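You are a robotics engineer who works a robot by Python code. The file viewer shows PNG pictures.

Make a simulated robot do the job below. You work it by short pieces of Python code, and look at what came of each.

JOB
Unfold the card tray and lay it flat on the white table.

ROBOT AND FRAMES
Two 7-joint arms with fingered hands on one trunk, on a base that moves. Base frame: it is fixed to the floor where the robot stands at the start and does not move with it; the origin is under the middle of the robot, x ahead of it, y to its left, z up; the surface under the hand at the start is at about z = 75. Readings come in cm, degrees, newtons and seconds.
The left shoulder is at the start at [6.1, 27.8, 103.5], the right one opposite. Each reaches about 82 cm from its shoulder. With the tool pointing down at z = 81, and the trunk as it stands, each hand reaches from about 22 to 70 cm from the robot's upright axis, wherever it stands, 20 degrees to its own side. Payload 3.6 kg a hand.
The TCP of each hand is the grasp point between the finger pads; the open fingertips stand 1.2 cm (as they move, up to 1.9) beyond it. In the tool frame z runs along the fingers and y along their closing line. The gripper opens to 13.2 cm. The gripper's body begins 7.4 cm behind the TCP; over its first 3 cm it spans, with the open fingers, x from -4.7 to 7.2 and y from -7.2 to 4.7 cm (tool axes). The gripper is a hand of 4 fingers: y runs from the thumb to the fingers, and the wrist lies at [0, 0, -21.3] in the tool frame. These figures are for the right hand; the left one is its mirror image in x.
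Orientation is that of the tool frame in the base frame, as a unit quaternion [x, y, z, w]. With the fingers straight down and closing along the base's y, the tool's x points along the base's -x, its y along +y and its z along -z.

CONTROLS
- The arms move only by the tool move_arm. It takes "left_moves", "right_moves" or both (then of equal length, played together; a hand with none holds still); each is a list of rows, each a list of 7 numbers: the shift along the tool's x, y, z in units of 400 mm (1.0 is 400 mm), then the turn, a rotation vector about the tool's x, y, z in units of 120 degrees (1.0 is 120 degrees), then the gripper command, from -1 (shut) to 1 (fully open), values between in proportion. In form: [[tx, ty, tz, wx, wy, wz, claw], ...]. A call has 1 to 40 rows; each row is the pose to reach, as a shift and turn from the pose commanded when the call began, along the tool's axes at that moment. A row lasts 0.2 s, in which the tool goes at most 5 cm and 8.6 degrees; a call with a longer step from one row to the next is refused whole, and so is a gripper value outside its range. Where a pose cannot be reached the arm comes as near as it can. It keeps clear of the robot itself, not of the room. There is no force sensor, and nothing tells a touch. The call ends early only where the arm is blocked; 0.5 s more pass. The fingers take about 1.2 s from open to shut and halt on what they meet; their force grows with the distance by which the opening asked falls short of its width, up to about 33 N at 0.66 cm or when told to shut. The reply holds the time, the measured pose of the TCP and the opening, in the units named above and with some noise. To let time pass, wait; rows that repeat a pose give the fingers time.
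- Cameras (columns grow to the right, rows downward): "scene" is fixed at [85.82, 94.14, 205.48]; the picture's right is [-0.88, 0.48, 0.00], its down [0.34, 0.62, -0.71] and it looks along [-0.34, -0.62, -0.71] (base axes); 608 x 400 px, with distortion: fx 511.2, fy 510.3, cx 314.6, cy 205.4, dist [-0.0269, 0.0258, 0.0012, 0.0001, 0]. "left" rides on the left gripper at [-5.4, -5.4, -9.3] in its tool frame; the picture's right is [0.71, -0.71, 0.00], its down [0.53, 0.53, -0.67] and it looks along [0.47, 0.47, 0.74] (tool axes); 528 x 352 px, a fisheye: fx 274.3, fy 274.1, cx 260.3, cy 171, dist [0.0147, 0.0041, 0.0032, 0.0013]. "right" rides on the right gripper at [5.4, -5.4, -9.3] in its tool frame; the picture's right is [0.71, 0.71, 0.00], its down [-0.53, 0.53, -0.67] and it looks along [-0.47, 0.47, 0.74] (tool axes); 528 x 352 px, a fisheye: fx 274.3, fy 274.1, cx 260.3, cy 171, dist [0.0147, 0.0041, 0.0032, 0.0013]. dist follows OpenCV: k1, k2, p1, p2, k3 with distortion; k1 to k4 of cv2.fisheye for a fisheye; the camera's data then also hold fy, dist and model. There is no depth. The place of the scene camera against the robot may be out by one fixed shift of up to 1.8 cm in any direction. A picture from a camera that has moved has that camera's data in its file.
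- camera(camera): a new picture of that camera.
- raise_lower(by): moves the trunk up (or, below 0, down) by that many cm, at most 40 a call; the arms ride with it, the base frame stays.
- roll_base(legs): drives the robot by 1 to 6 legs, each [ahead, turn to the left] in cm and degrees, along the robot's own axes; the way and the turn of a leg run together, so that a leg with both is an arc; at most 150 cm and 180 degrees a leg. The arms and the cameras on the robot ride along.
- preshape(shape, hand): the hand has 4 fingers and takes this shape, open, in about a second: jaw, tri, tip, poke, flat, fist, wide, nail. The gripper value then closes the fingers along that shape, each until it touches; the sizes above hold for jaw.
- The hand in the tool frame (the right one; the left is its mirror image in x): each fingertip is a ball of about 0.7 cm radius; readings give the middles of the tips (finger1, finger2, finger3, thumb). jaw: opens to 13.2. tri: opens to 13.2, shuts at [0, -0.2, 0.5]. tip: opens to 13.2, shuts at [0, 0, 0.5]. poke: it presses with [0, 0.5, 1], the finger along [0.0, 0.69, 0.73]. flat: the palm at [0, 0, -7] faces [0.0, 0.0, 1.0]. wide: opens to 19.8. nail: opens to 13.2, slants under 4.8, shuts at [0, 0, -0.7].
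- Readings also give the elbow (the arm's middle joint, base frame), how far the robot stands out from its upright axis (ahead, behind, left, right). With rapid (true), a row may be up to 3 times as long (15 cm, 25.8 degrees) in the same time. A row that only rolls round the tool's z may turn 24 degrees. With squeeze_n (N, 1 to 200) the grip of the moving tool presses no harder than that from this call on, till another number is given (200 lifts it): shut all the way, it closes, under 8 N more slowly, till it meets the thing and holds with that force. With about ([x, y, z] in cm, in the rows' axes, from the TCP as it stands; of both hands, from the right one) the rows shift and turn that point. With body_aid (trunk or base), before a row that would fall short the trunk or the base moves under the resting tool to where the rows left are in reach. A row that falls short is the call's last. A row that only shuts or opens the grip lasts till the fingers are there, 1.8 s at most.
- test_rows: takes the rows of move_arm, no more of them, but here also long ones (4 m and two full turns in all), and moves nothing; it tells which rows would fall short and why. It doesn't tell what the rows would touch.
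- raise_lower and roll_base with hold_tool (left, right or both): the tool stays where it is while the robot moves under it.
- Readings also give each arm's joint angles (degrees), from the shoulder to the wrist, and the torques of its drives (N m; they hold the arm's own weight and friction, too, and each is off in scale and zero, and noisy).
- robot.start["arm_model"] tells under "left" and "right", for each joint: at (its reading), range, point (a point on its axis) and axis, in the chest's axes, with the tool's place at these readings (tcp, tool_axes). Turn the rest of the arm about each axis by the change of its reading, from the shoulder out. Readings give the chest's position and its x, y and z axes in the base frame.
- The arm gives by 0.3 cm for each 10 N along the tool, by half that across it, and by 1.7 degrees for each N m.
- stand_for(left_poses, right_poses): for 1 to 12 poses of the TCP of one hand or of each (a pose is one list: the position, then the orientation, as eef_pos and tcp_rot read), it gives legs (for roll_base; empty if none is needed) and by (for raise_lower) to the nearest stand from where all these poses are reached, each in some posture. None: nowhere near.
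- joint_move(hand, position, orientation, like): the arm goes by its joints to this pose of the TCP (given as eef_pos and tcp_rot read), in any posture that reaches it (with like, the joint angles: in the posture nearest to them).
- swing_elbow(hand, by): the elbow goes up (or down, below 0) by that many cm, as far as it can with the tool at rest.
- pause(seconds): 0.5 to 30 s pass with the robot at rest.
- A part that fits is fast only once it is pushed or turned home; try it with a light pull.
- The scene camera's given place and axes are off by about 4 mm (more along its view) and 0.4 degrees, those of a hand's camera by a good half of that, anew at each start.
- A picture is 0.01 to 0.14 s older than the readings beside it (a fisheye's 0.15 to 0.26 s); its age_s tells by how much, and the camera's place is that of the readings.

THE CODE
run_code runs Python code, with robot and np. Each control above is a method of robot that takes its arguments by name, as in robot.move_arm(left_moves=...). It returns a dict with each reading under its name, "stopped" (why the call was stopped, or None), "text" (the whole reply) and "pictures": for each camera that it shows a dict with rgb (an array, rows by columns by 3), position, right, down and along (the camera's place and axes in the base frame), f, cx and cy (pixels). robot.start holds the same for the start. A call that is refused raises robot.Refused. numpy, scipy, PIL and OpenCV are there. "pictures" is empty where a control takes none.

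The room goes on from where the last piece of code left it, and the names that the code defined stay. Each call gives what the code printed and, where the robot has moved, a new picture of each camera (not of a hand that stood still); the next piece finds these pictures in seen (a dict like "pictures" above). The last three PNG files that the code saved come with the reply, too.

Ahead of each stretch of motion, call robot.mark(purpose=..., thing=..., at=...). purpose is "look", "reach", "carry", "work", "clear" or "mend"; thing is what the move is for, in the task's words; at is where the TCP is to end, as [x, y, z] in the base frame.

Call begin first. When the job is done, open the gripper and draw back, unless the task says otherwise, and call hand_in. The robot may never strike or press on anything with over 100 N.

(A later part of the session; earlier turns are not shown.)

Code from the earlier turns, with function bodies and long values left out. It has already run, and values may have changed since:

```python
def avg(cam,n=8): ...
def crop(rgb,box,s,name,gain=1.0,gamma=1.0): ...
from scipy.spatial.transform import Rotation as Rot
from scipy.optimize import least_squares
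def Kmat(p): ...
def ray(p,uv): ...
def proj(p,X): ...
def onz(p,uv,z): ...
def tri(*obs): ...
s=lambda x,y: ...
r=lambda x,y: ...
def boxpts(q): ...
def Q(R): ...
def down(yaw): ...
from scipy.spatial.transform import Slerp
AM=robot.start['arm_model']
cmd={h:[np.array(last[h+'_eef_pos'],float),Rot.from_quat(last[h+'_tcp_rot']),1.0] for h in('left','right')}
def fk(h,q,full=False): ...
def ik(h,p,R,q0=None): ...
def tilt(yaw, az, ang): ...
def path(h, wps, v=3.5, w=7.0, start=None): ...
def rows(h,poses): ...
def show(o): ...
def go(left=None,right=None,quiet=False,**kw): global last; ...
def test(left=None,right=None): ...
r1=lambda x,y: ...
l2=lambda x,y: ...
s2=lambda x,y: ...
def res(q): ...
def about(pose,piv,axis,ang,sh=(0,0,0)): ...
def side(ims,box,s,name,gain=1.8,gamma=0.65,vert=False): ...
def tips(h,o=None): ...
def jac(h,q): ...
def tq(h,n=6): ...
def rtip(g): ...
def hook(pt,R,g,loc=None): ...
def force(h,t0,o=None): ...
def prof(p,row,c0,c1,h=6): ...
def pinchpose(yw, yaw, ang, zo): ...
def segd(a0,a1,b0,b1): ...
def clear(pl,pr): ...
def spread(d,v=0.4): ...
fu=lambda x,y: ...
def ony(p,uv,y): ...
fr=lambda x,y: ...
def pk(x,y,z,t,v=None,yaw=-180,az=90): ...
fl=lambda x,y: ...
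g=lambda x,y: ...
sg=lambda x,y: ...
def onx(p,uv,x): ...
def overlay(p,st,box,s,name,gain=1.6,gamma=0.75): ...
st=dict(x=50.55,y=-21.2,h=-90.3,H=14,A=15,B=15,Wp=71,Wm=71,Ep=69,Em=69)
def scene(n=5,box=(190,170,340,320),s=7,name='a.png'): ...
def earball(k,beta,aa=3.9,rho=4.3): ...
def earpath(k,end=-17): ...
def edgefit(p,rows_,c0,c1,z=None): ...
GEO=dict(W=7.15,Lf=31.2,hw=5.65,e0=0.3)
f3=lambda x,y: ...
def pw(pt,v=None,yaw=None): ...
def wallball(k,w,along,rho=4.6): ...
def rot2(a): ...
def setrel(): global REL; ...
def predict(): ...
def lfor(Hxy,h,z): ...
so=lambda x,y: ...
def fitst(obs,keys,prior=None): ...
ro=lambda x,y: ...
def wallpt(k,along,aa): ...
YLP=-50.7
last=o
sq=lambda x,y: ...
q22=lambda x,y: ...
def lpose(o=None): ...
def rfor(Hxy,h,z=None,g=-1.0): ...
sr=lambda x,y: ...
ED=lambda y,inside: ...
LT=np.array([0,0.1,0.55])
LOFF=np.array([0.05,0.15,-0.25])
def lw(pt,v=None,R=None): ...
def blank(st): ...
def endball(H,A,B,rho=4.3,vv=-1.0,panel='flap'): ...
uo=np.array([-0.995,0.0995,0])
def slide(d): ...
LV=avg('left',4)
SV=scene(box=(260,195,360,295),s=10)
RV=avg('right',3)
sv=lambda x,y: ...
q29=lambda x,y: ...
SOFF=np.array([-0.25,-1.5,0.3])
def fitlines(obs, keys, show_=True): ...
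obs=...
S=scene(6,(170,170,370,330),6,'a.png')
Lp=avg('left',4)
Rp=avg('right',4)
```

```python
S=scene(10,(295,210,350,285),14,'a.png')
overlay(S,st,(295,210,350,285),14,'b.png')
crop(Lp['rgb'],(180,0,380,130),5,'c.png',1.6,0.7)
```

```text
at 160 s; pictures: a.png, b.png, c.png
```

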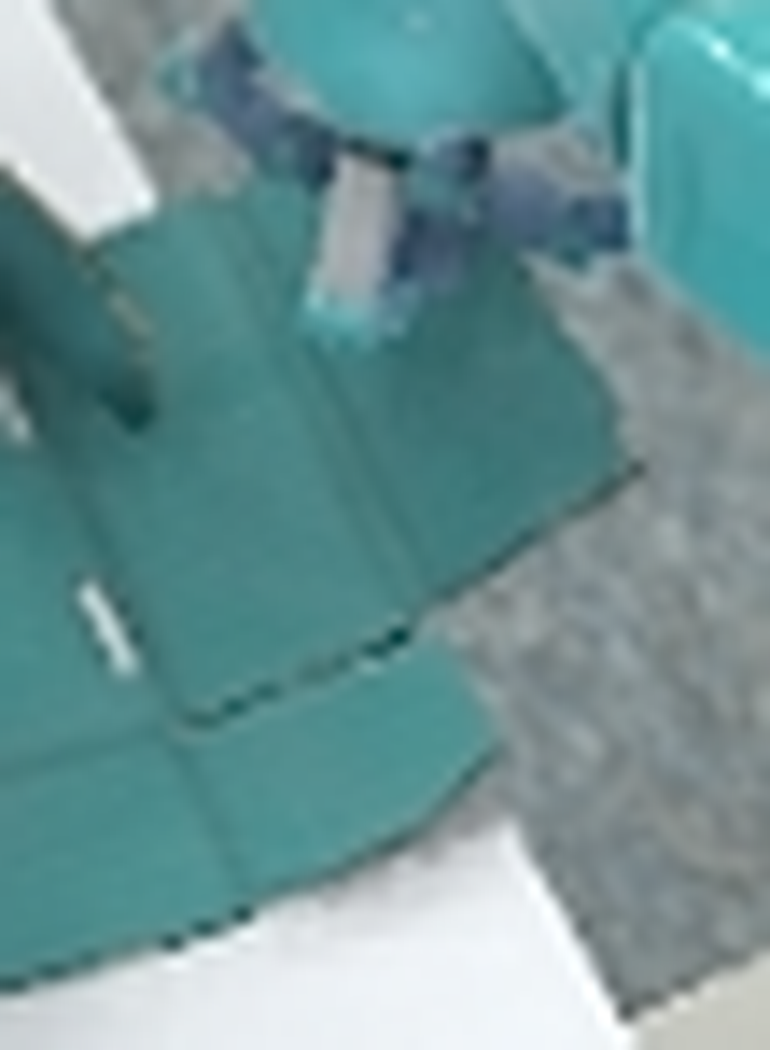

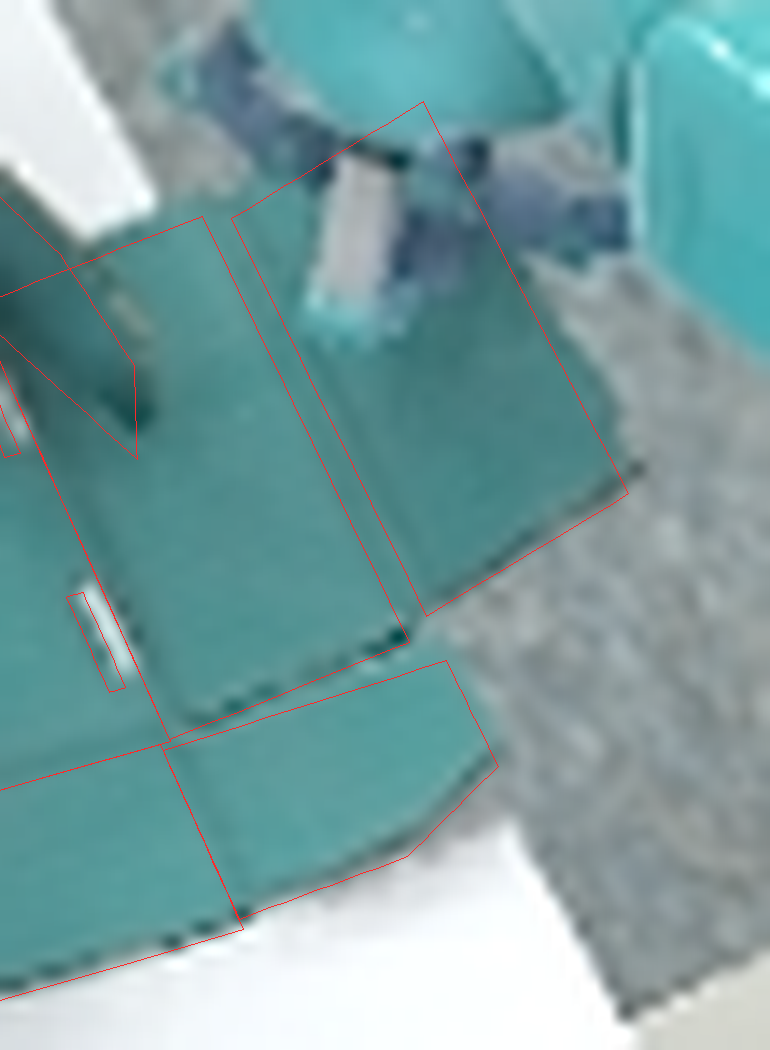

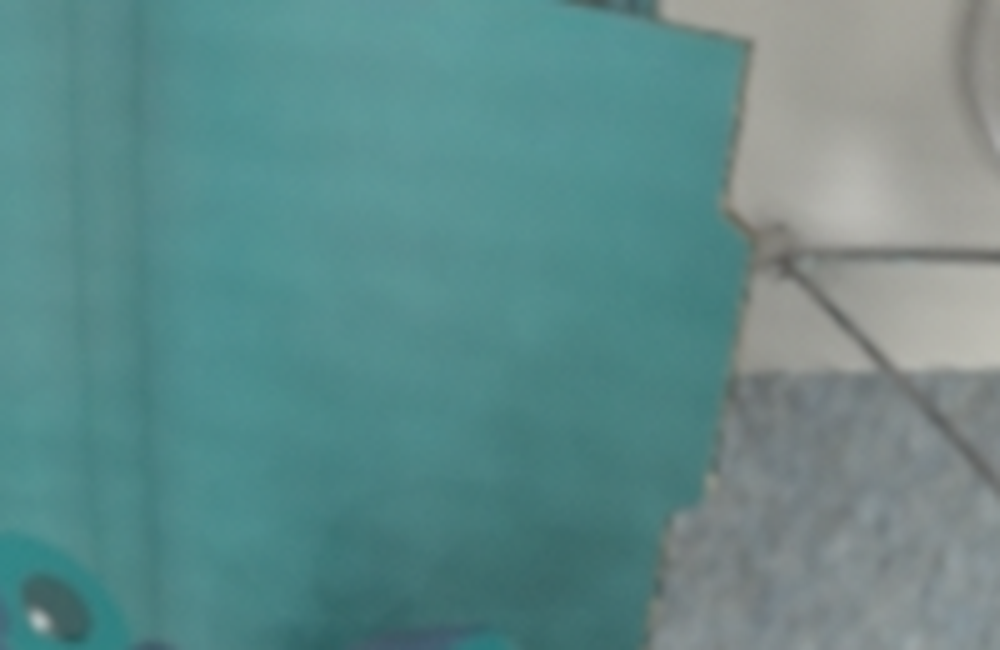

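```python
st.update(H=9.5,A=8,B=9);setrel()
tl0=np.array(last['left_joint torques'])
wps=[lw(endball(9.5,8,9),2.5),lw(endball(0,4,5),1.5),lw(endball(0,-9,-8),1.2),lw(endball(0,-17,-15),1.0),lw(endball(0,-24,-18),0.7)]
for w in wps:print(w[0])
robot.mark(purpose='work',thing='card tray inner flap',at=[float(x) for x in wps[-1][0]])
go(left=path('left',wps));print(force('left',tl0),tips('left')[3],endball(0,-24,-18))
S=scene(8,(270,200,350,285),12,'a.png');overlay(S,dict(st,H=0,A=-24,B=-18),(270,200,350,285),12,'b.png')
Lp=avg('left',3);overlay(Lp,dict(st,H=0,A=-24,B=-18),(0,0,528,352),2,'c.png')
```

```text
[27.78 -0.79 79.19]
[27.09 -0.68 76.87]
[26.94 -0.66 74.78]
[27.26 -0.71 73.6 ]
[27.65 -0.76 72.86]
t 162.1 stopped None
  left [27.69 -0.87 73.28] err [ 0.04 -0.11  0.42] rot [-0.1  -0.21  0.03] gap 0.02 q [ 91.  22. -88. 105. -97.  76. -39.]
  right [ 53.52 -13.38  79.62] err [0.17 0.21 0.09] rot [ 0.1  -0.06  0.02] gap 1.04 q [ 87.  28. -68.  54.  84. -89.  12.]
[-0.96  2.11 -1.52] [27.62 -0.85 72.64] [27.67 -0.85 72.56]
at 162 s; pictures: scene, left, a.png, b.png, c.png
```

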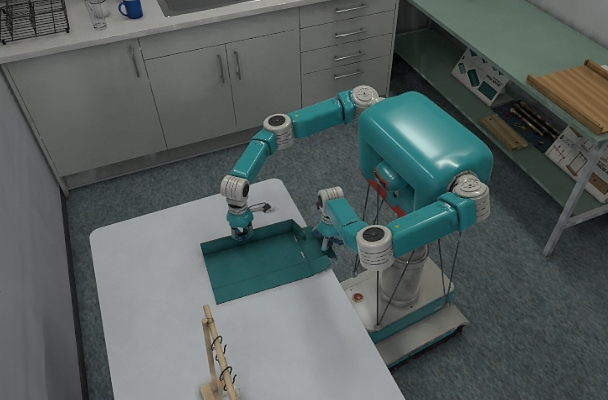

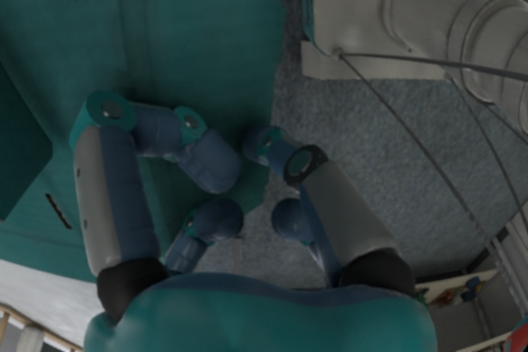

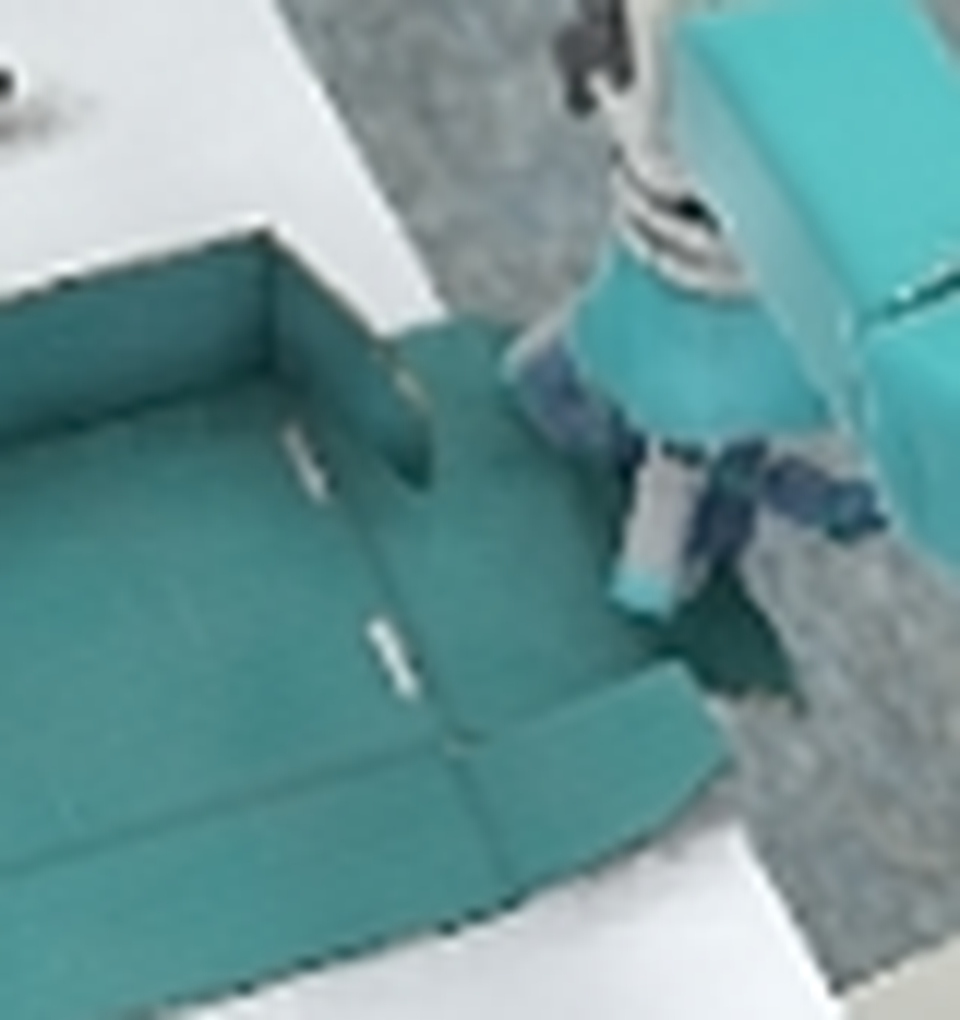

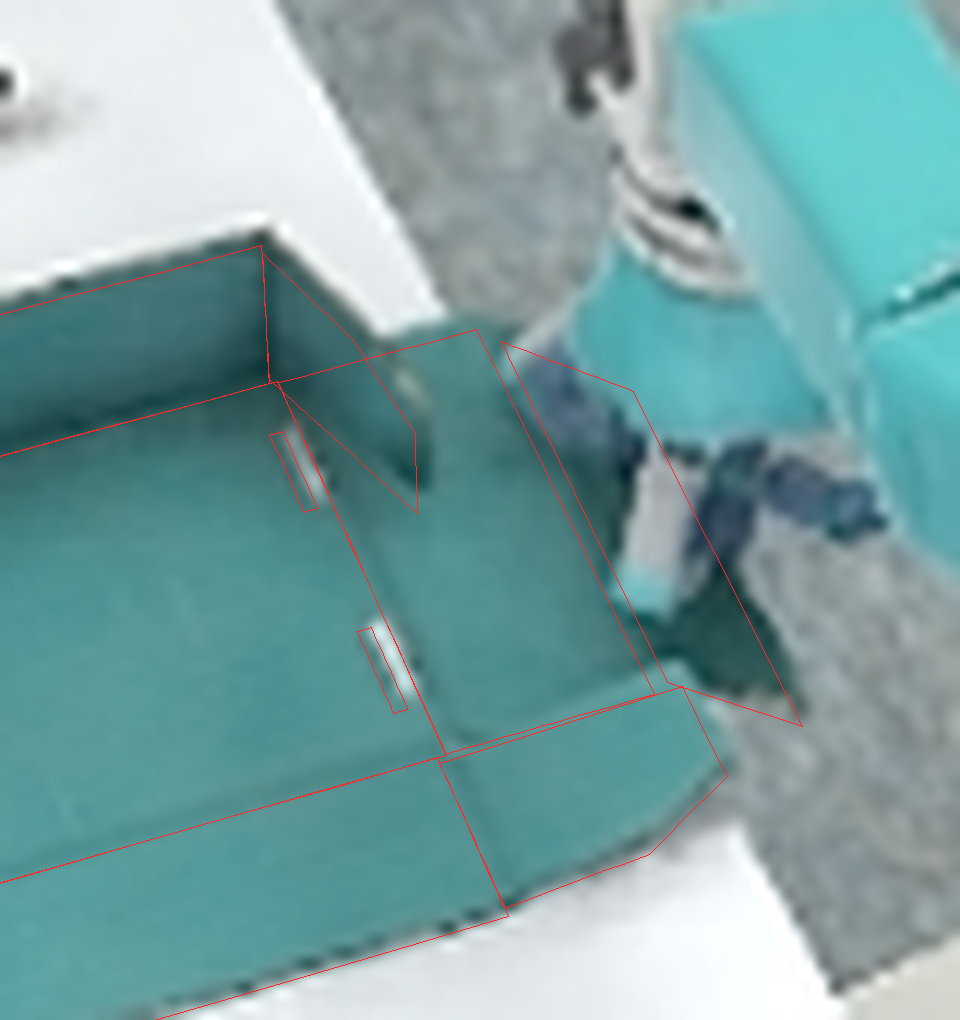

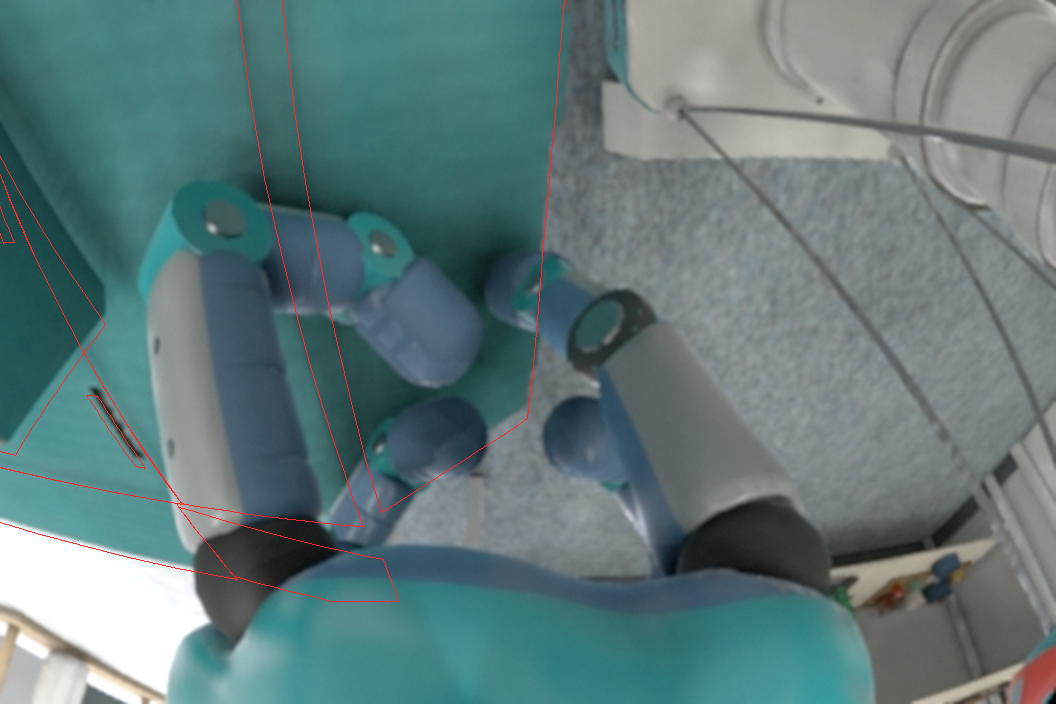

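```python
print(AM['left']['range']);print(AM['right']['range'])
st0=dict(st)
Hn=ED(-2.7,-0.7);print(Hn)
rp=rfor(Hn,-185.7);print(rp[0],REL)
st.update(x=Hn[0],y=Hn[1],h=-185.7)
for yaw in(-50.7,-100,-140,-175):
    for b in(75,30,-17):
        w=lw(earball('p',b),None,down(yaw));print(yaw,b,w[0],clear(w,rp))
st.update(st0)
```

```text
[[-66.0, 170.0], [-23.0, 147.0], [-147.0, 147.0], [2.0, 144.0], [-164.0, 164.0], [-115.0, 115.0], [-172.0, 172.0]]
[[-66.0, 170.0], [-23.0, 147.0], [-147.0, 147.0], [2.0, 144.0], [-164.0, 164.0], [-115.0, 115.0], [-172.0, 172.0]]
[31.33 -2.63]
[ 47.66 -12.1   79.53] (array([-16.72,  -8.64]), np.float64(-129.13410373471885))
-50.7 75 [30.85 -5.44 79.47] (array([ 97.,  17., -82.,  92., -89.,  81., -46.]), np.float64(0.0), array([ 83.,  34., -68.,  76.,  84., -90.,  24.]), np.float64(0.0), [np.float64(17.3), np.float64(18.1), np.float64(17.3), np.float64(18.1)])
-50.7 30 [27.76 -6.7  79.44] (array([ 98.,  14., -82.,  95., -89.,  81., -40.]), np.float64(0.0), array([ 83.,  34., -68.,  76.,  84., -90.,  24.]), np.float64(0.0), [np.float64(18.9), np.float64(20.6), np.float64(18.9), np.float64(20.6)])
-50.7 -17 [26.48 -9.93 79.39] (array([ 99.,   8., -81.,  90., -89.,  82., -39.]), np.float64(0.0), array([ 83.,  34., -68.,  76.,  84., -90.,  24.]), np.float64(0.0), [np.float64(17.9), np.float64(21.3), np.float64(17.9), np.float64(21.3)])
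-100 75 [30.83 -5.36 79.47] (array([ 97.,  17., -81.,  92., -89.,  81., -95.]), np.float64(0.0), array([ 83.,  34., -68.,  76.,  84., -90.,  24.]), np.float64(0.0), [np.float64(17.4), np.float64(18.1), np.float64(17.4), np.float64(18.1)])
-100 30 [27.74 -6.62 79.44] (array([ 98.,  14., -82.,  96., -89.,  81., -89.]), np.float64(0.0), array([ 83.,  34., -68.,  76.,  84., -90.,  24.]), np.float64(0.0), [np.float64(19.0), np.float64(20.7), np.float64(19.0), np.float64(20.7)])
-100 -17 [26.45 -9.85 79.39] (array([ 99.,   8., -81.,  90., -89.,  82., -88.]), np.float64(0.0), array([ 83.,  34., -68.,  76.,  84., -90.,  24.]), np.float64(0.0), [np.float64(18.0), np.float64(21.3), np.float64(18.0), np.float64(21.3)])
-140 75 [30.86 -5.3  79.47] (array([  97.,   17.,  -81.,   92.,  -89.,   81., -135.]), np.float64(0.0), array([ 83.,  34., -68.,  76.,  84., -90.,  24.]), np.float64(0.0), [np.float64(17.4), np.float64(18.1), np.float64(17.4), np.float64(18.1)])
-140 30 [27.77 -6.56 79.44] (array([  98.,   14.,  -81.,   96.,  -90.,   81., -129.]), np.float64(0.0), array([ 83.,  34., -68.,  76.,  84., -90.,  24.]), np.float64(0.0), [np.float64(19.0), np.float64(20.6), np.float64(19.0), np.float64(20.6)])
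-140 -17 [26.49 -9.79 79.39] (array([  99.,    8.,  -81.,   91.,  -89.,   82., -128.]), np.float64(0.0), array([ 83.,  34., -68.,  76.,  84., -90.,  24.]), np.float64(0.0), [np.float64(18.0), np.float64(21.3), np.float64(18.0), np.float64(21.3)])
-175 75 [30.92 -5.27 79.47] (array([  97.,   17.,  -81.,   92.,  -89.,   82., -170.]), np.float64(0.0), array([ 83.,  34., -68.,  76.,  84., -90.,  24.]), np.float64(0.0), [np.float64(17.4), np.float64(18.1), np.float64(17.4), np.float64(18.1)])
-175 30 [27.83 -6.54 79.44] (array([  98.,   14.,  -81.,   96.,  -90.,   81., -165.]), np.float64(0.0), array([ 83.,  34., -68.,  76.,  84., -90.,  24.]), np.float64(0.0), [np.float64(19.0), np.float64(20.6), np.float64(19.0), np.float64(20.6)])
-175 -17 [26.54 -9.77 79.39] (array([  99.,    8.,  -81.,   91.,  -89.,   82., -164.]), np.float64(0.0), array([ 83.,  34., -68.,  76.,  84., -90.,  24.]), np.float64(0.0), [np.float64(18.0), np.float64(21.3), np.float64(18.0), np.float64(21.2)])
at 162 s; pictures: none, as the robot has not moved
```

```python
up=[lw(endball(0,-15,-12),1.2),lw(endball(0,0,0),2.0),lw(endball(9,5,5)+np.array([0,0,1.0]),2.5)]
pl=path('left',up)
pr0=[tuple(cmd['right'])]*len(pl)
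pr=path('right',[slide(0.6)+(0.6,),slide(5.7)+(1.2,),slide(0.6)+(0.6,)])
YLP=-160
e=earball('p',82,rho=4.3);e[2]=82.6
pl2=path('left',[lw(np.array([28.3,-2.5,82.8]),2.5,down(-72)),lw(e,1.0,down(YLP))],w=15,start=pl[-1])
# keep the turn within the row limit
pl2=path('left',[lw(np.array([28.0,-1.8,82.8]),2.5,down(-66)),lw(e,1.0,down(YLP))],w=8.3,start=pl[-1])
print(len(pl),len(pr),len(pl2),e)
robot.mark(purpose='carry',thing='card tray (end crease to the table edge)',at=[float(x) for x in pr[-1][0]])
go(left=pl+pl2,right=pr0+[pr0[0]]*2+pr)
S=scene(8,(200,190,380,320),6,'a.png');overlay(S,dict(st,H=9,A=0,B=0),(200,190,380,320),6,'a.png')
Lp=avg('left',3);overlay(Lp,dict(st,H=9,A=0,B=0),(0,0,528,352),2,'b.png')
crop(S['rgb'],(300,205,370,285),12,'c.png',1.5,0.8)
```

```text
6 15 14 [30.67 -5.61 82.6 ]
t 167.2 stopped None
  left [30.59 -5.39 83.34] err [-0.1  -0.02  0.44] rot [-0.13  0.09  0.15] gap 0.02 q [  99.   18.  -76.   93.  -87.   86. -155.]
  right [ 52.81 -13.32  79.63] err [0.06 0.21 0.1 ] rot [ 0.27  0.24 -0.08] gap 1.02 q [ 86.  28. -67.  57.  83. -90.  14.]
at 167 s; pictures: scene, right, left, a.png, b.png, c.png
```

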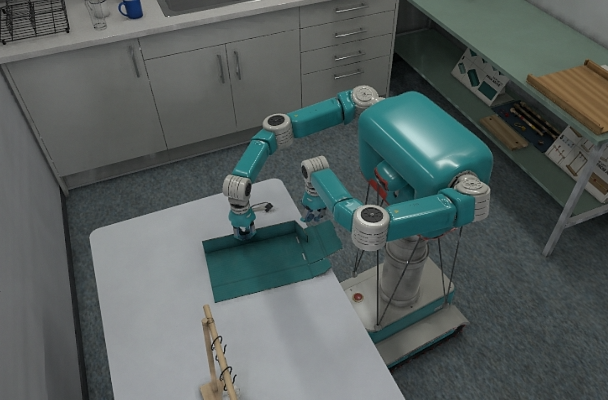

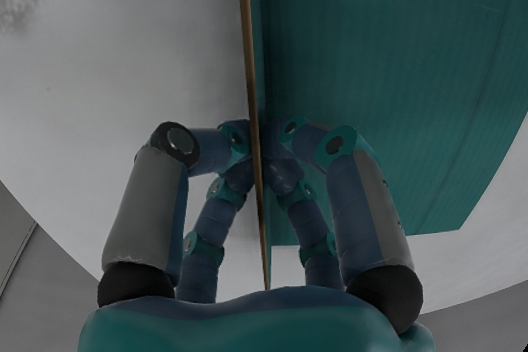

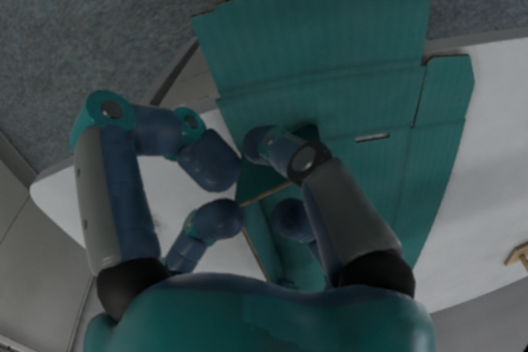

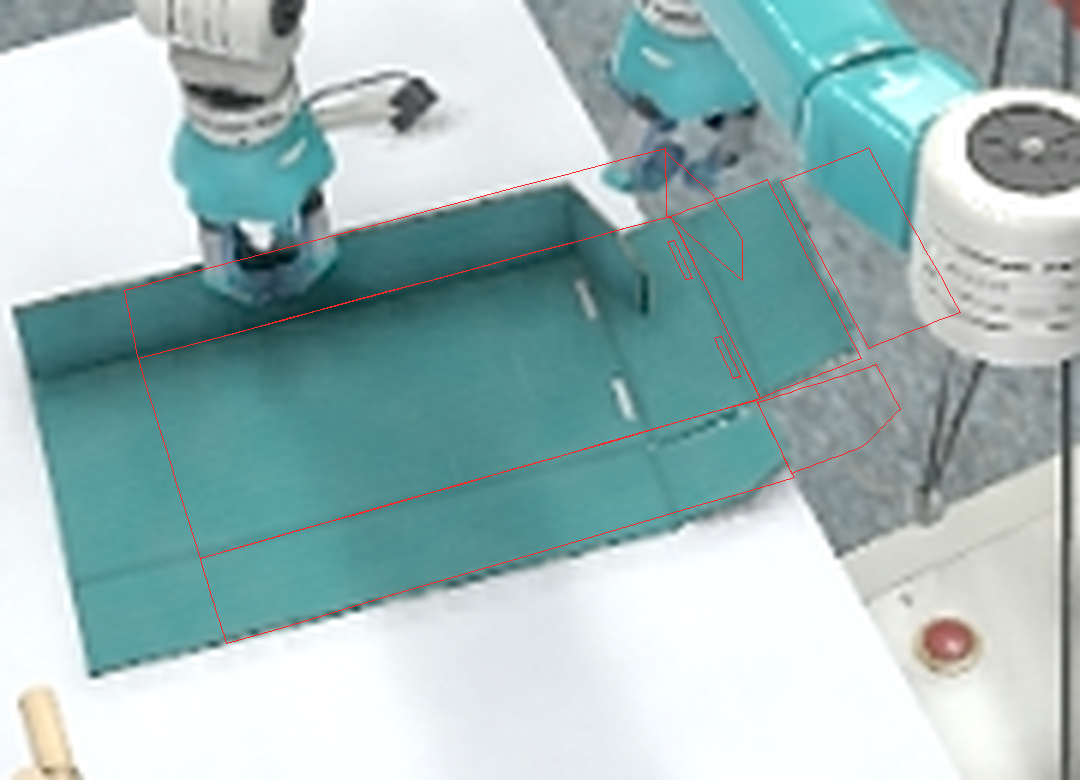

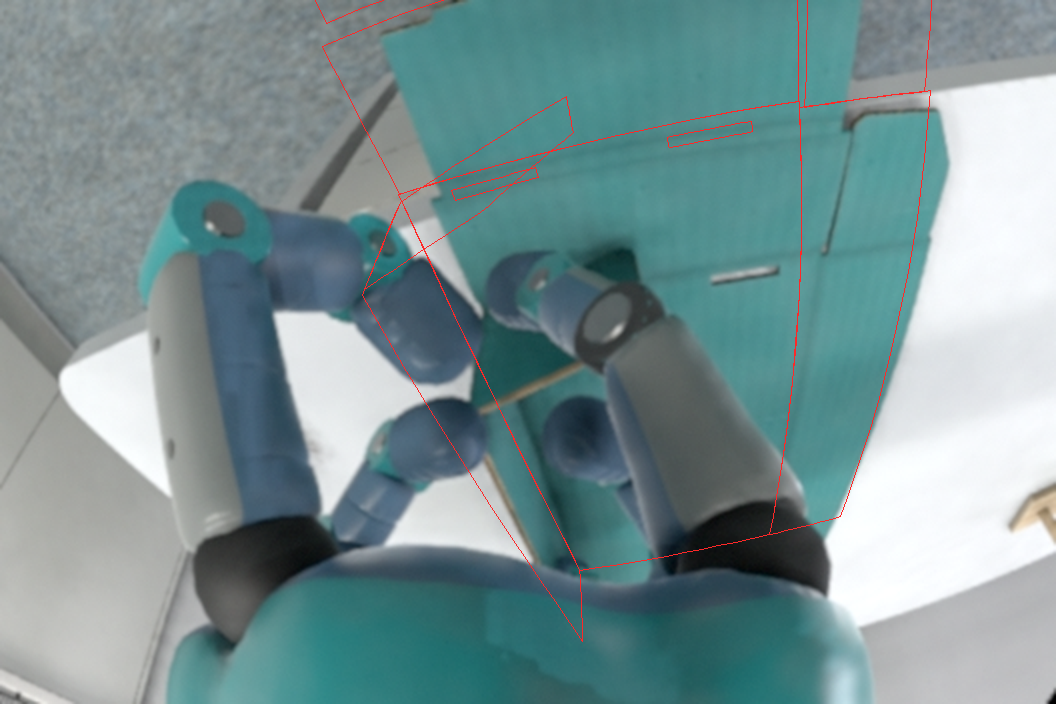

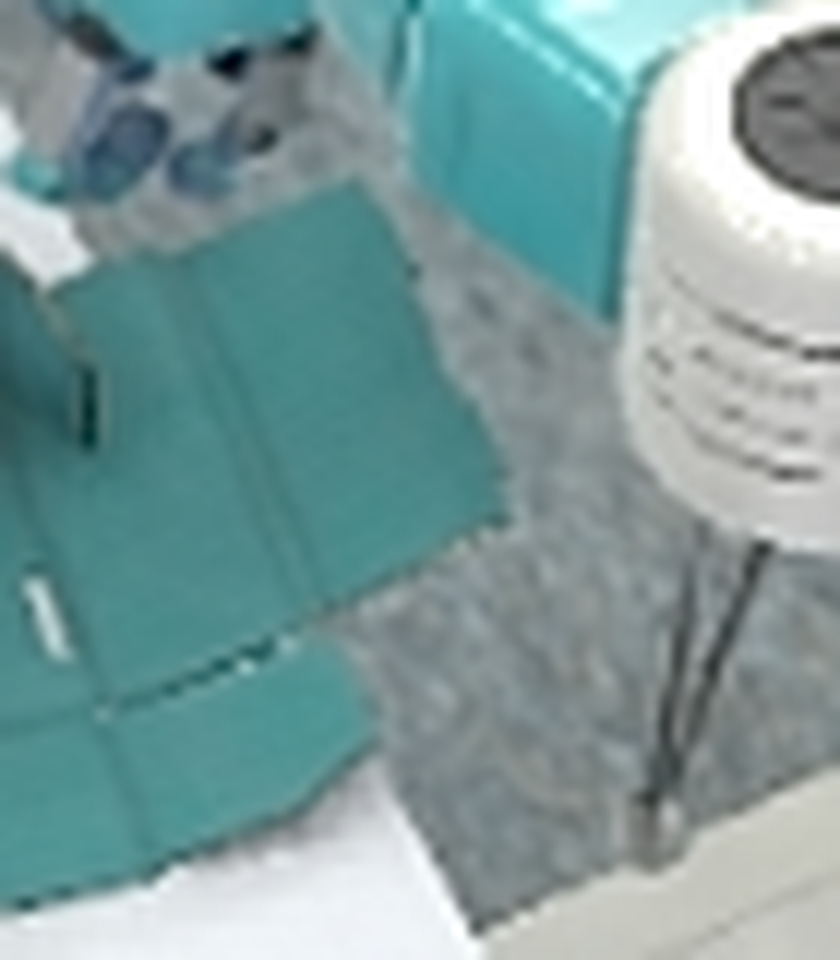

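```python
predict();st.update(A=0,B=2)
Rp=avg('right',3)
f6=lambda x,y:((x)/6+200-.5,(y)/6+190-.5)
f12=lambda x,y:((x)/12+300-.5,(y)/12+205-.5)
f2=lambda x,y:(x/2-.5,y/2-.5)
obs=[(S,'wallm',2,f6(91,677)),(S,'wallp',2,f6(13,309)),(S,'wallp',1,f6(570,185)),(S,'flap',3,f12(357,180)),(S,'flap',2,f12(510,522)),
     (Lp,'flap',3,f2(383,36)),(Lp,'end',3,f2(432,199)),(Lp,'end',2,f2(845,128)),(Lp,'wallm',1,f2(931,238))]
st.update(fitlines(obs,['x','y','h','H','B','Wp']))
overlay(S,st,(200,190,380,320),6,'a.png');overlay(Lp,st,(0,0,528,352),2,'b.png');overlay(Rp,st,(0,0,528,352),2,'c.png');print(st,lpose())
```

```text
{'x': 37.27, 'y': -2.52, 'h': -191.36, 'H': 8.73, 'B': 6.96, 'Wp': 85.56} [-0.3  0.1 -0.3  0.2 -0.4 -0.  -0.   1.4  0.3  1.6 -2.7 -0.2  1.7 -0.4  0.6 -0.2  0.9  1.9]
{'x': np.float64(37.271142189754954), 'y': np.float64(-2.5170477467592356), 'h': np.float64(-191.35863397234084), 'H': np.float64(8.73007222950206), 'A': 0, 'B': np.float64(6.962457752357893), 'Wp': np.float64(85.56015904203332), 'Wm': 0, 'Ep': np.float64(71.51099800759525), 'Em': 6} (array([ 52.81, -13.32]), np.float64(-59.589455600847685))
at 167 s; pictures: a.png, b.png, c.png
```

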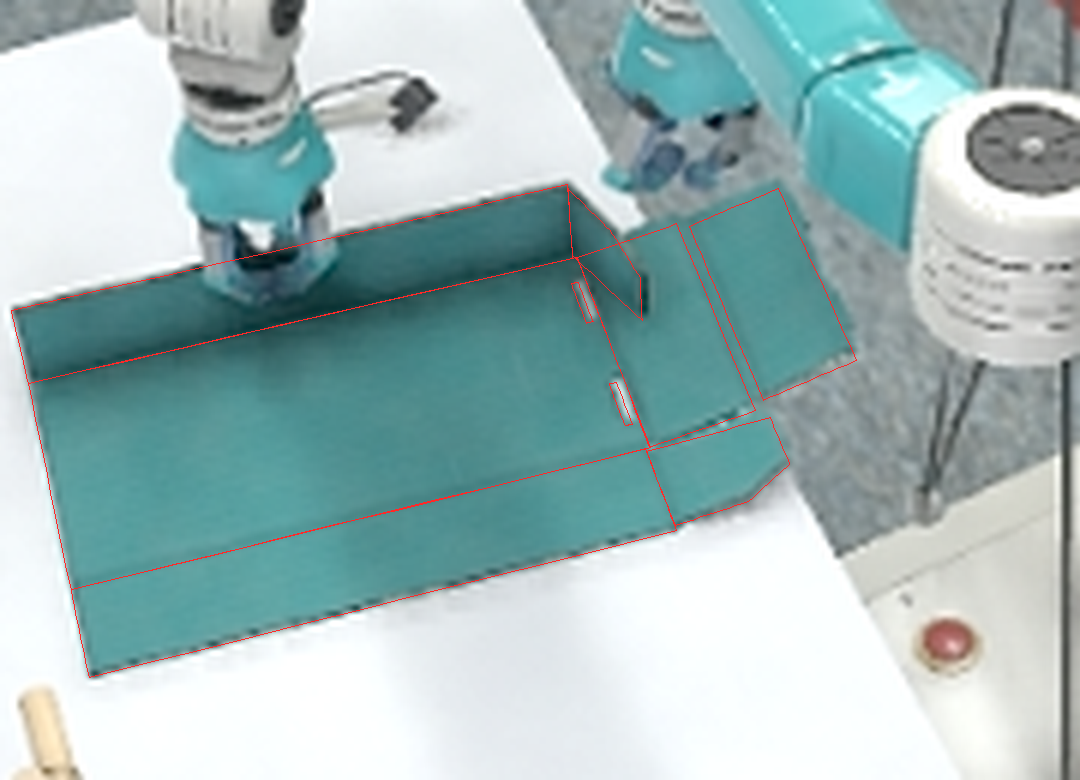

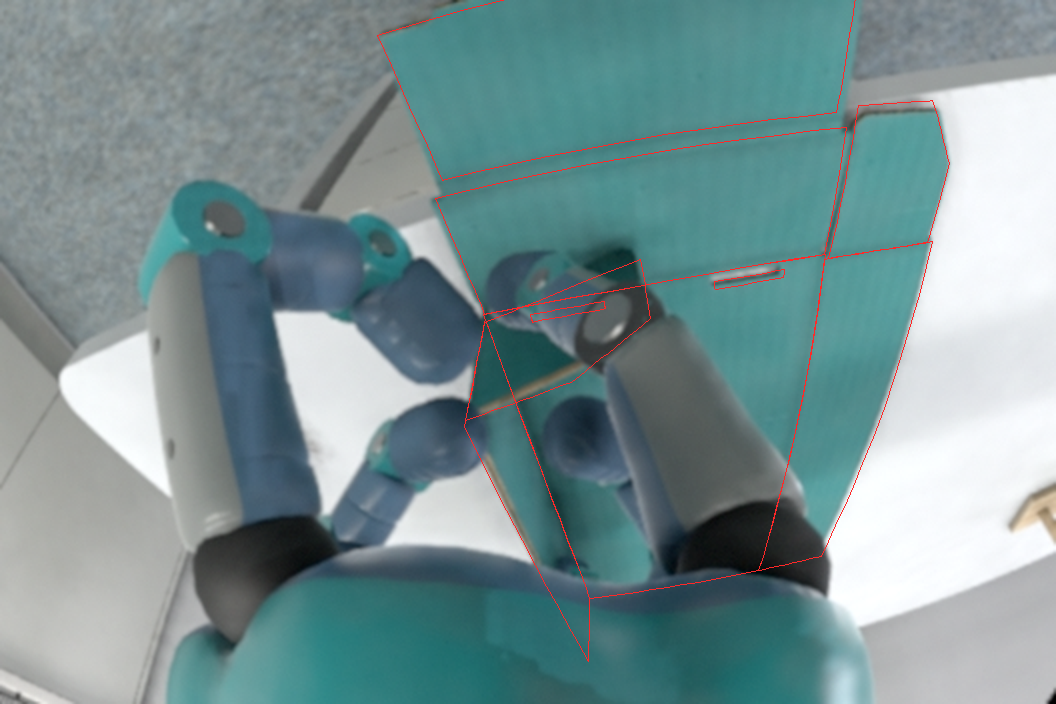

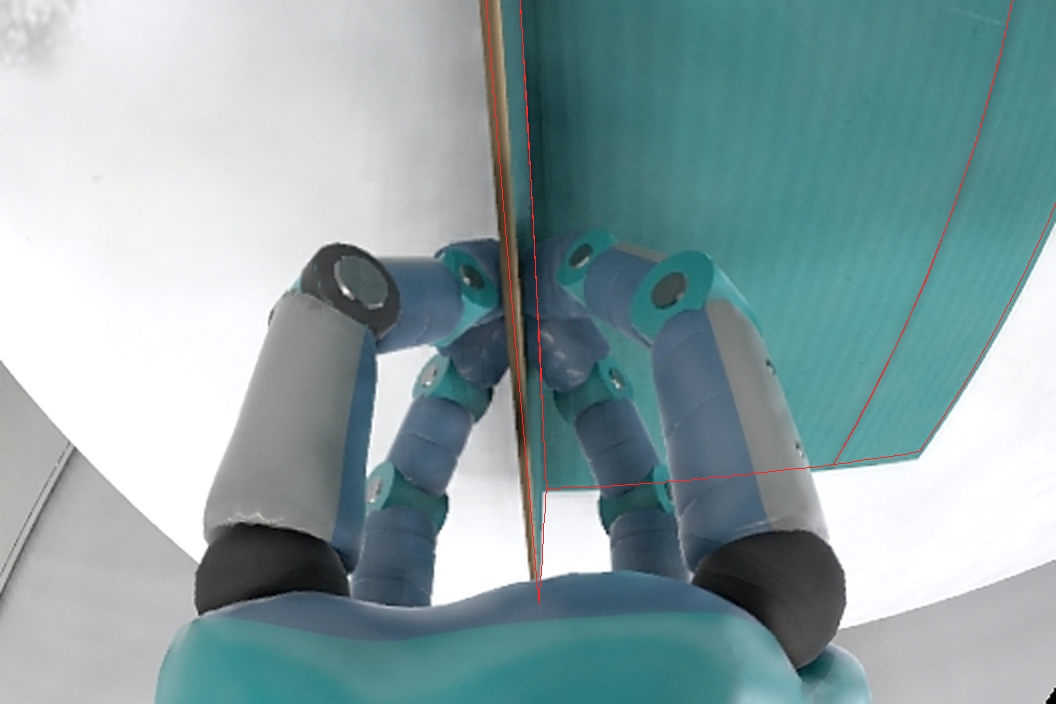

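```python
setrel();print(REL)
Hn=ED(-2.7,-1.2)
rp=rfor(Hn,-186.0);print(rp[0])
Rt=down(-48.0)
p0=cmd['right'][0];R0=cmd['right'][1];sl=Slerp([0,1],Rot.concatenate([R0,Rt]))
pr=[(p0+(rp[0]-p0)*s,sl(s),-1.0) for s in(0.05,0.17,0.33,0.5,0.67,0.83,0.95,1.0)]
robot.mark(purpose='carry',thing='card tray (end crease to the table edge)',at=[float(x) for x in pr[-1][0]])
go(right=pr)
st.update(x=Hn[0],y=Hn[1],h=-186)
S=scene(8,(200,190,380,320),6,'a.png');overlay(S,st,(200,190,380,320),6,'a.png')
Lp=avg('left',3);overlay(Lp,st,(0,0,528,352),2,'b.png')
Rp=avg('right',3);overlay(Rp,st,(0,0,528,352),2,'c.png')
```

```text
(array([-17.18,  -7.93]), np.float64(-131.76917837149315))
[ 47.22 -12.17  79.53]
t 169.3 stopped None
  left [30.62 -5.39 83.33] err [-0.07 -0.02  0.43] rot [-0.13  0.09  0.15] gap 0.02 q [  99.   18.  -76.   93.  -86.   86. -155.]
  right [ 47.43 -12.    79.6 ] err [0.21 0.17 0.07] rot [ 0.41  0.07 -0.41] gap 1.12 q [ 84.  35. -68.  77.  85. -90.  16.]
at 169 s; pictures: scene, right, a.png, b.png, c.png
```

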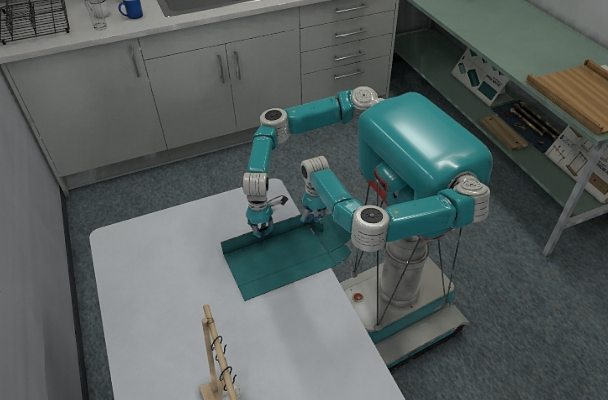

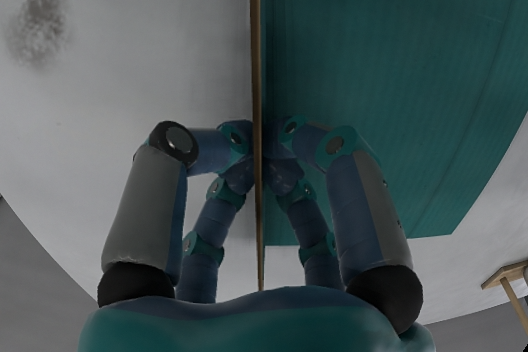

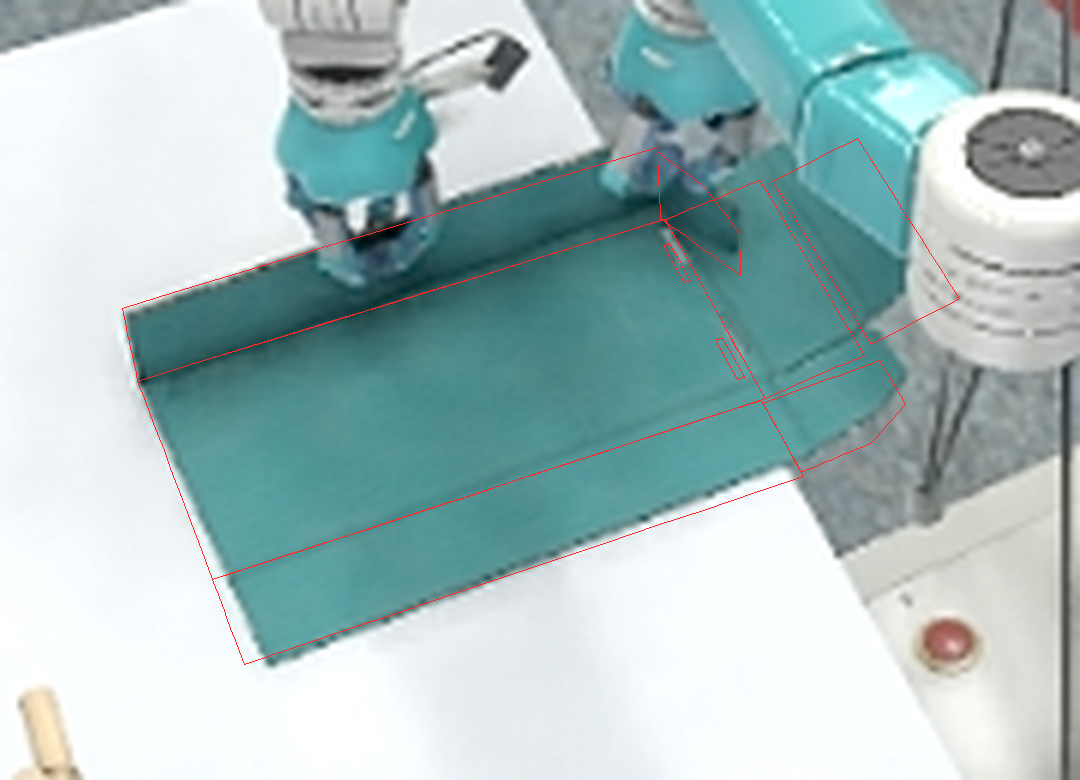

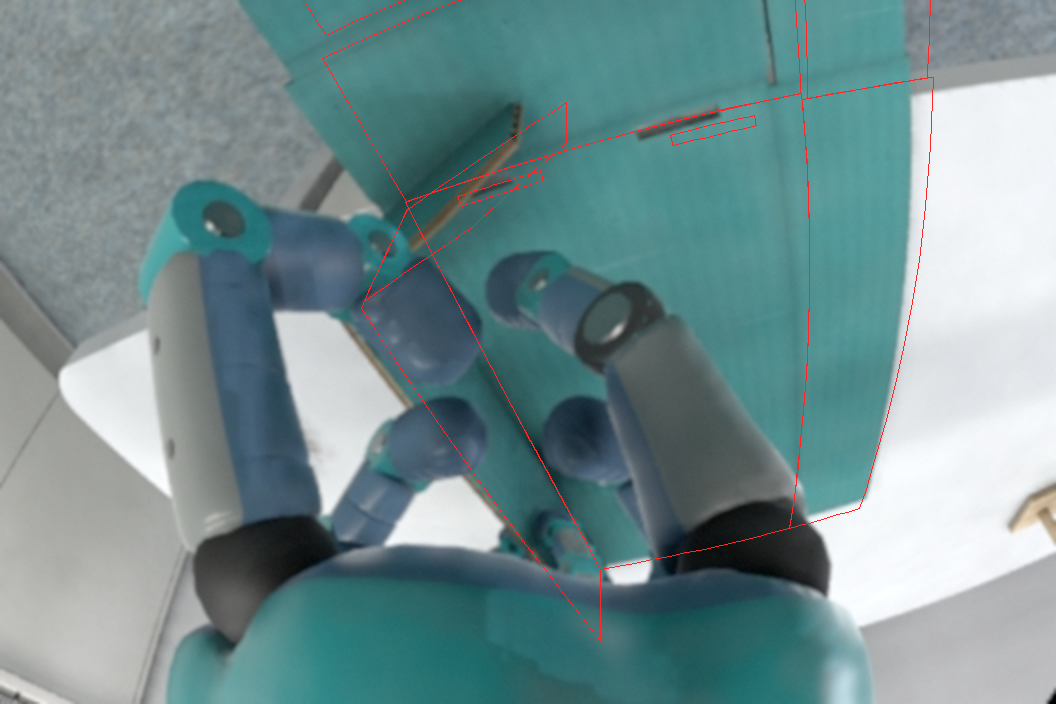

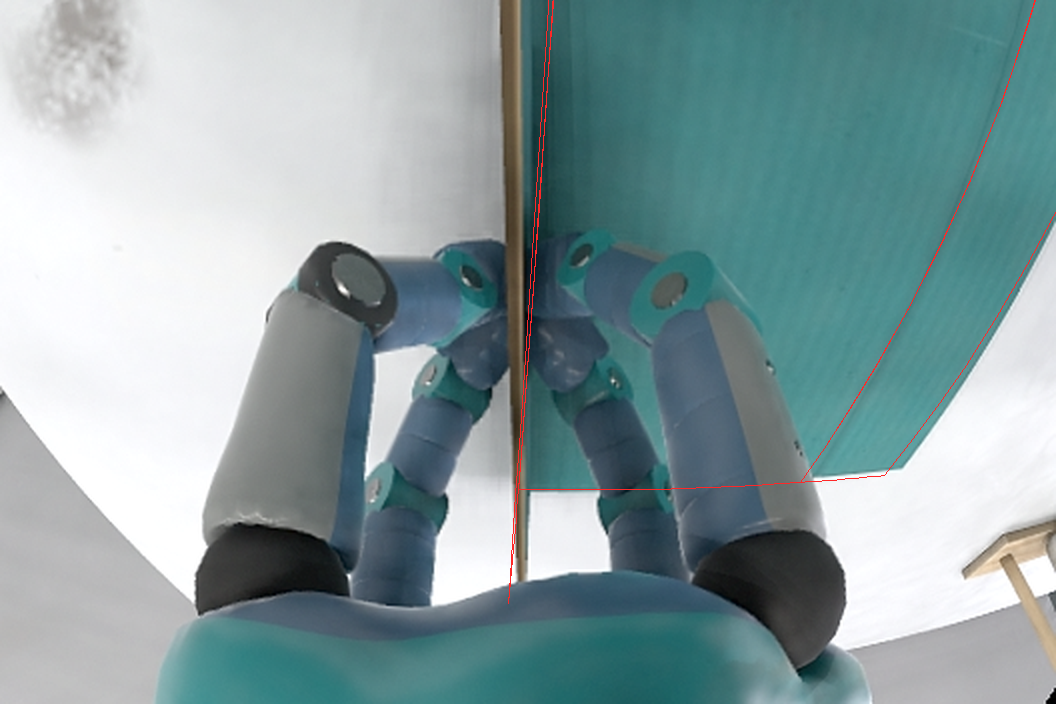

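```python
obs=[(S,'wallm',2,f6(270,665)),(S,'wallp',2,f6(126,313)),(Rp,'wallm',2,f2(903,468)),(Lp,'end',3,f2(285,85)),(Lp,'wallm',(1,2),f2(910,200)),(Lp,'wallm',1,f2(907,57)),(Lp,'wallm',2,f2(866,497)),
     (Lp,'earp',4,f2(517,103)),(Lp,'earp',3,f2(516,138)),(Lp,'earp',(1,2),f2(415,247)),(Lp,'wallp',(1,2),f2(380,368))]
st.update(fitlines(obs,['x','y','h','H','Wp','Ep']))
overlay(Lp,st,(0,0,528,352),2,'b.png');setrel();print(REL)
B_=blank(st)
for nm,q in(('Hp',B_['end'][0]),('Hm',B_['end'][1]),('earm in',B_['wallm'][0]),('earm out',B_['wallm'][1])):print(nm,q,'beyond',(32.3+0.1*q[1]-q[0])*0.995)
print([earball('p',b) for b in(80,60,40,20,0,-20)],tips('left')[3])
```

```text
{'x': 30.53, 'y': -3.82, 'h': -182.6, 'H': 7.39, 'Wp': 89.65, 'Ep': 69.36} [-0.6  0.3 -0.4  1.5 -1.4 -1.9  0.2  0.1 -0.3 -0.6 -0.1  1.4  1.4  0.6 -1.   0.3 -0.2 -0.5 -1.3]
(array([-17.33,  -7.21]), np.float64(-134.1887500100231))
Hp [ 30.2  -10.97  75.2 ] beyond 0.9949071243674354
Hm [30.85  3.32 75.2 ] beyond 1.7704047174883109
earm in [31.1   3.36 75.2 ] beyond 1.5234934956759958
earm out [31.36  9.   75.2 ] beyond 1.8298963908601198
[array([30.61, -6.69, 79.13]), array([29.11, -6.9 , 79.13]), array([27.77, -7.61, 79.12]), array([26.76, -8.73, 79.11]), array([ 26.19, -10.14,  79.1 ]), array([ 26.13, -11.65,  79.1 ])] [30.61 -5.39 82.81]
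at 169 s; pictures: b.png
```

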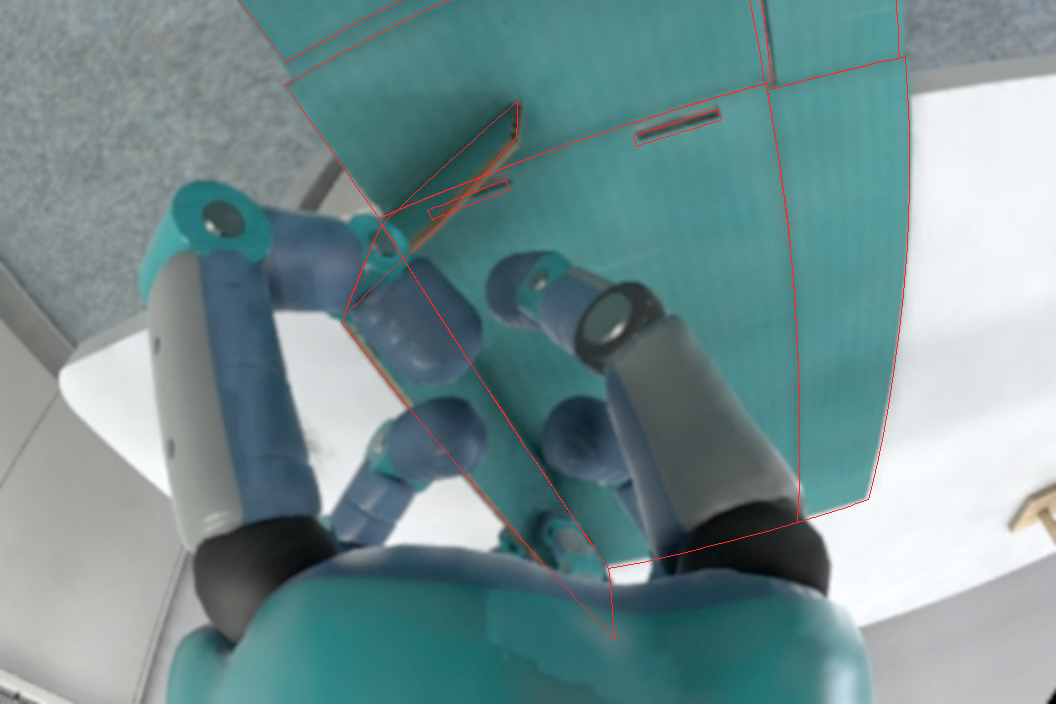

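```python
tl0=np.array(last['left_joint torques'])
e0=earball('p',83,4.15);e1=e0.copy();e1[2]=81.6
wps=[lw(e1,2.0),lw(e0,1.5)]+[lw(earball('p',b,4.15),v) for b,v in((68,1.2),(52,1.4),(36,1.4),(20,1.4),(5,1.3),(-8,1.1),(-19,1.0))]
robot.mark(purpose='work',thing='card tray corner ear',at=[float(x) for x in wps[-1][0]])
go(left=path('left',wps));print(force('left',tl0),tips('left')[3])
s2=dict(st,Ep=-19,H=13)
S=scene(8,(200,190,380,320),6,'a.png');overlay(S,s2,(200,190,380,320),6,'a.png')
Lp=avg('left',3);overlay(Lp,s2,(0,0,528,352),2,'b.png')
Rp=avg('right',3);overlay(Rp,s2,(0,0,528,352),2,'c.png')
```

```text
t 172.6 stopped None
  left [ 26.2  -11.45  80.05] err [ 0.06 -0.12  0.4 ] rot [-0.13  0.09  0.17] gap 0.02 q [ 100.    6.  -78.   87.  -89.   84. -149.]
  right [ 47.39 -11.98  79.6 ] err [0.17 0.19 0.07] rot [ 0.3   0.12 -0.16] gap 1.08 q [ 84.  35. -68.  77.  85. -90.  16.]
[-0.84  0.81 -0.56] [ 26.23 -11.67  79.55]
at 173 s; pictures: scene, left, a.png, b.png, c.png
```

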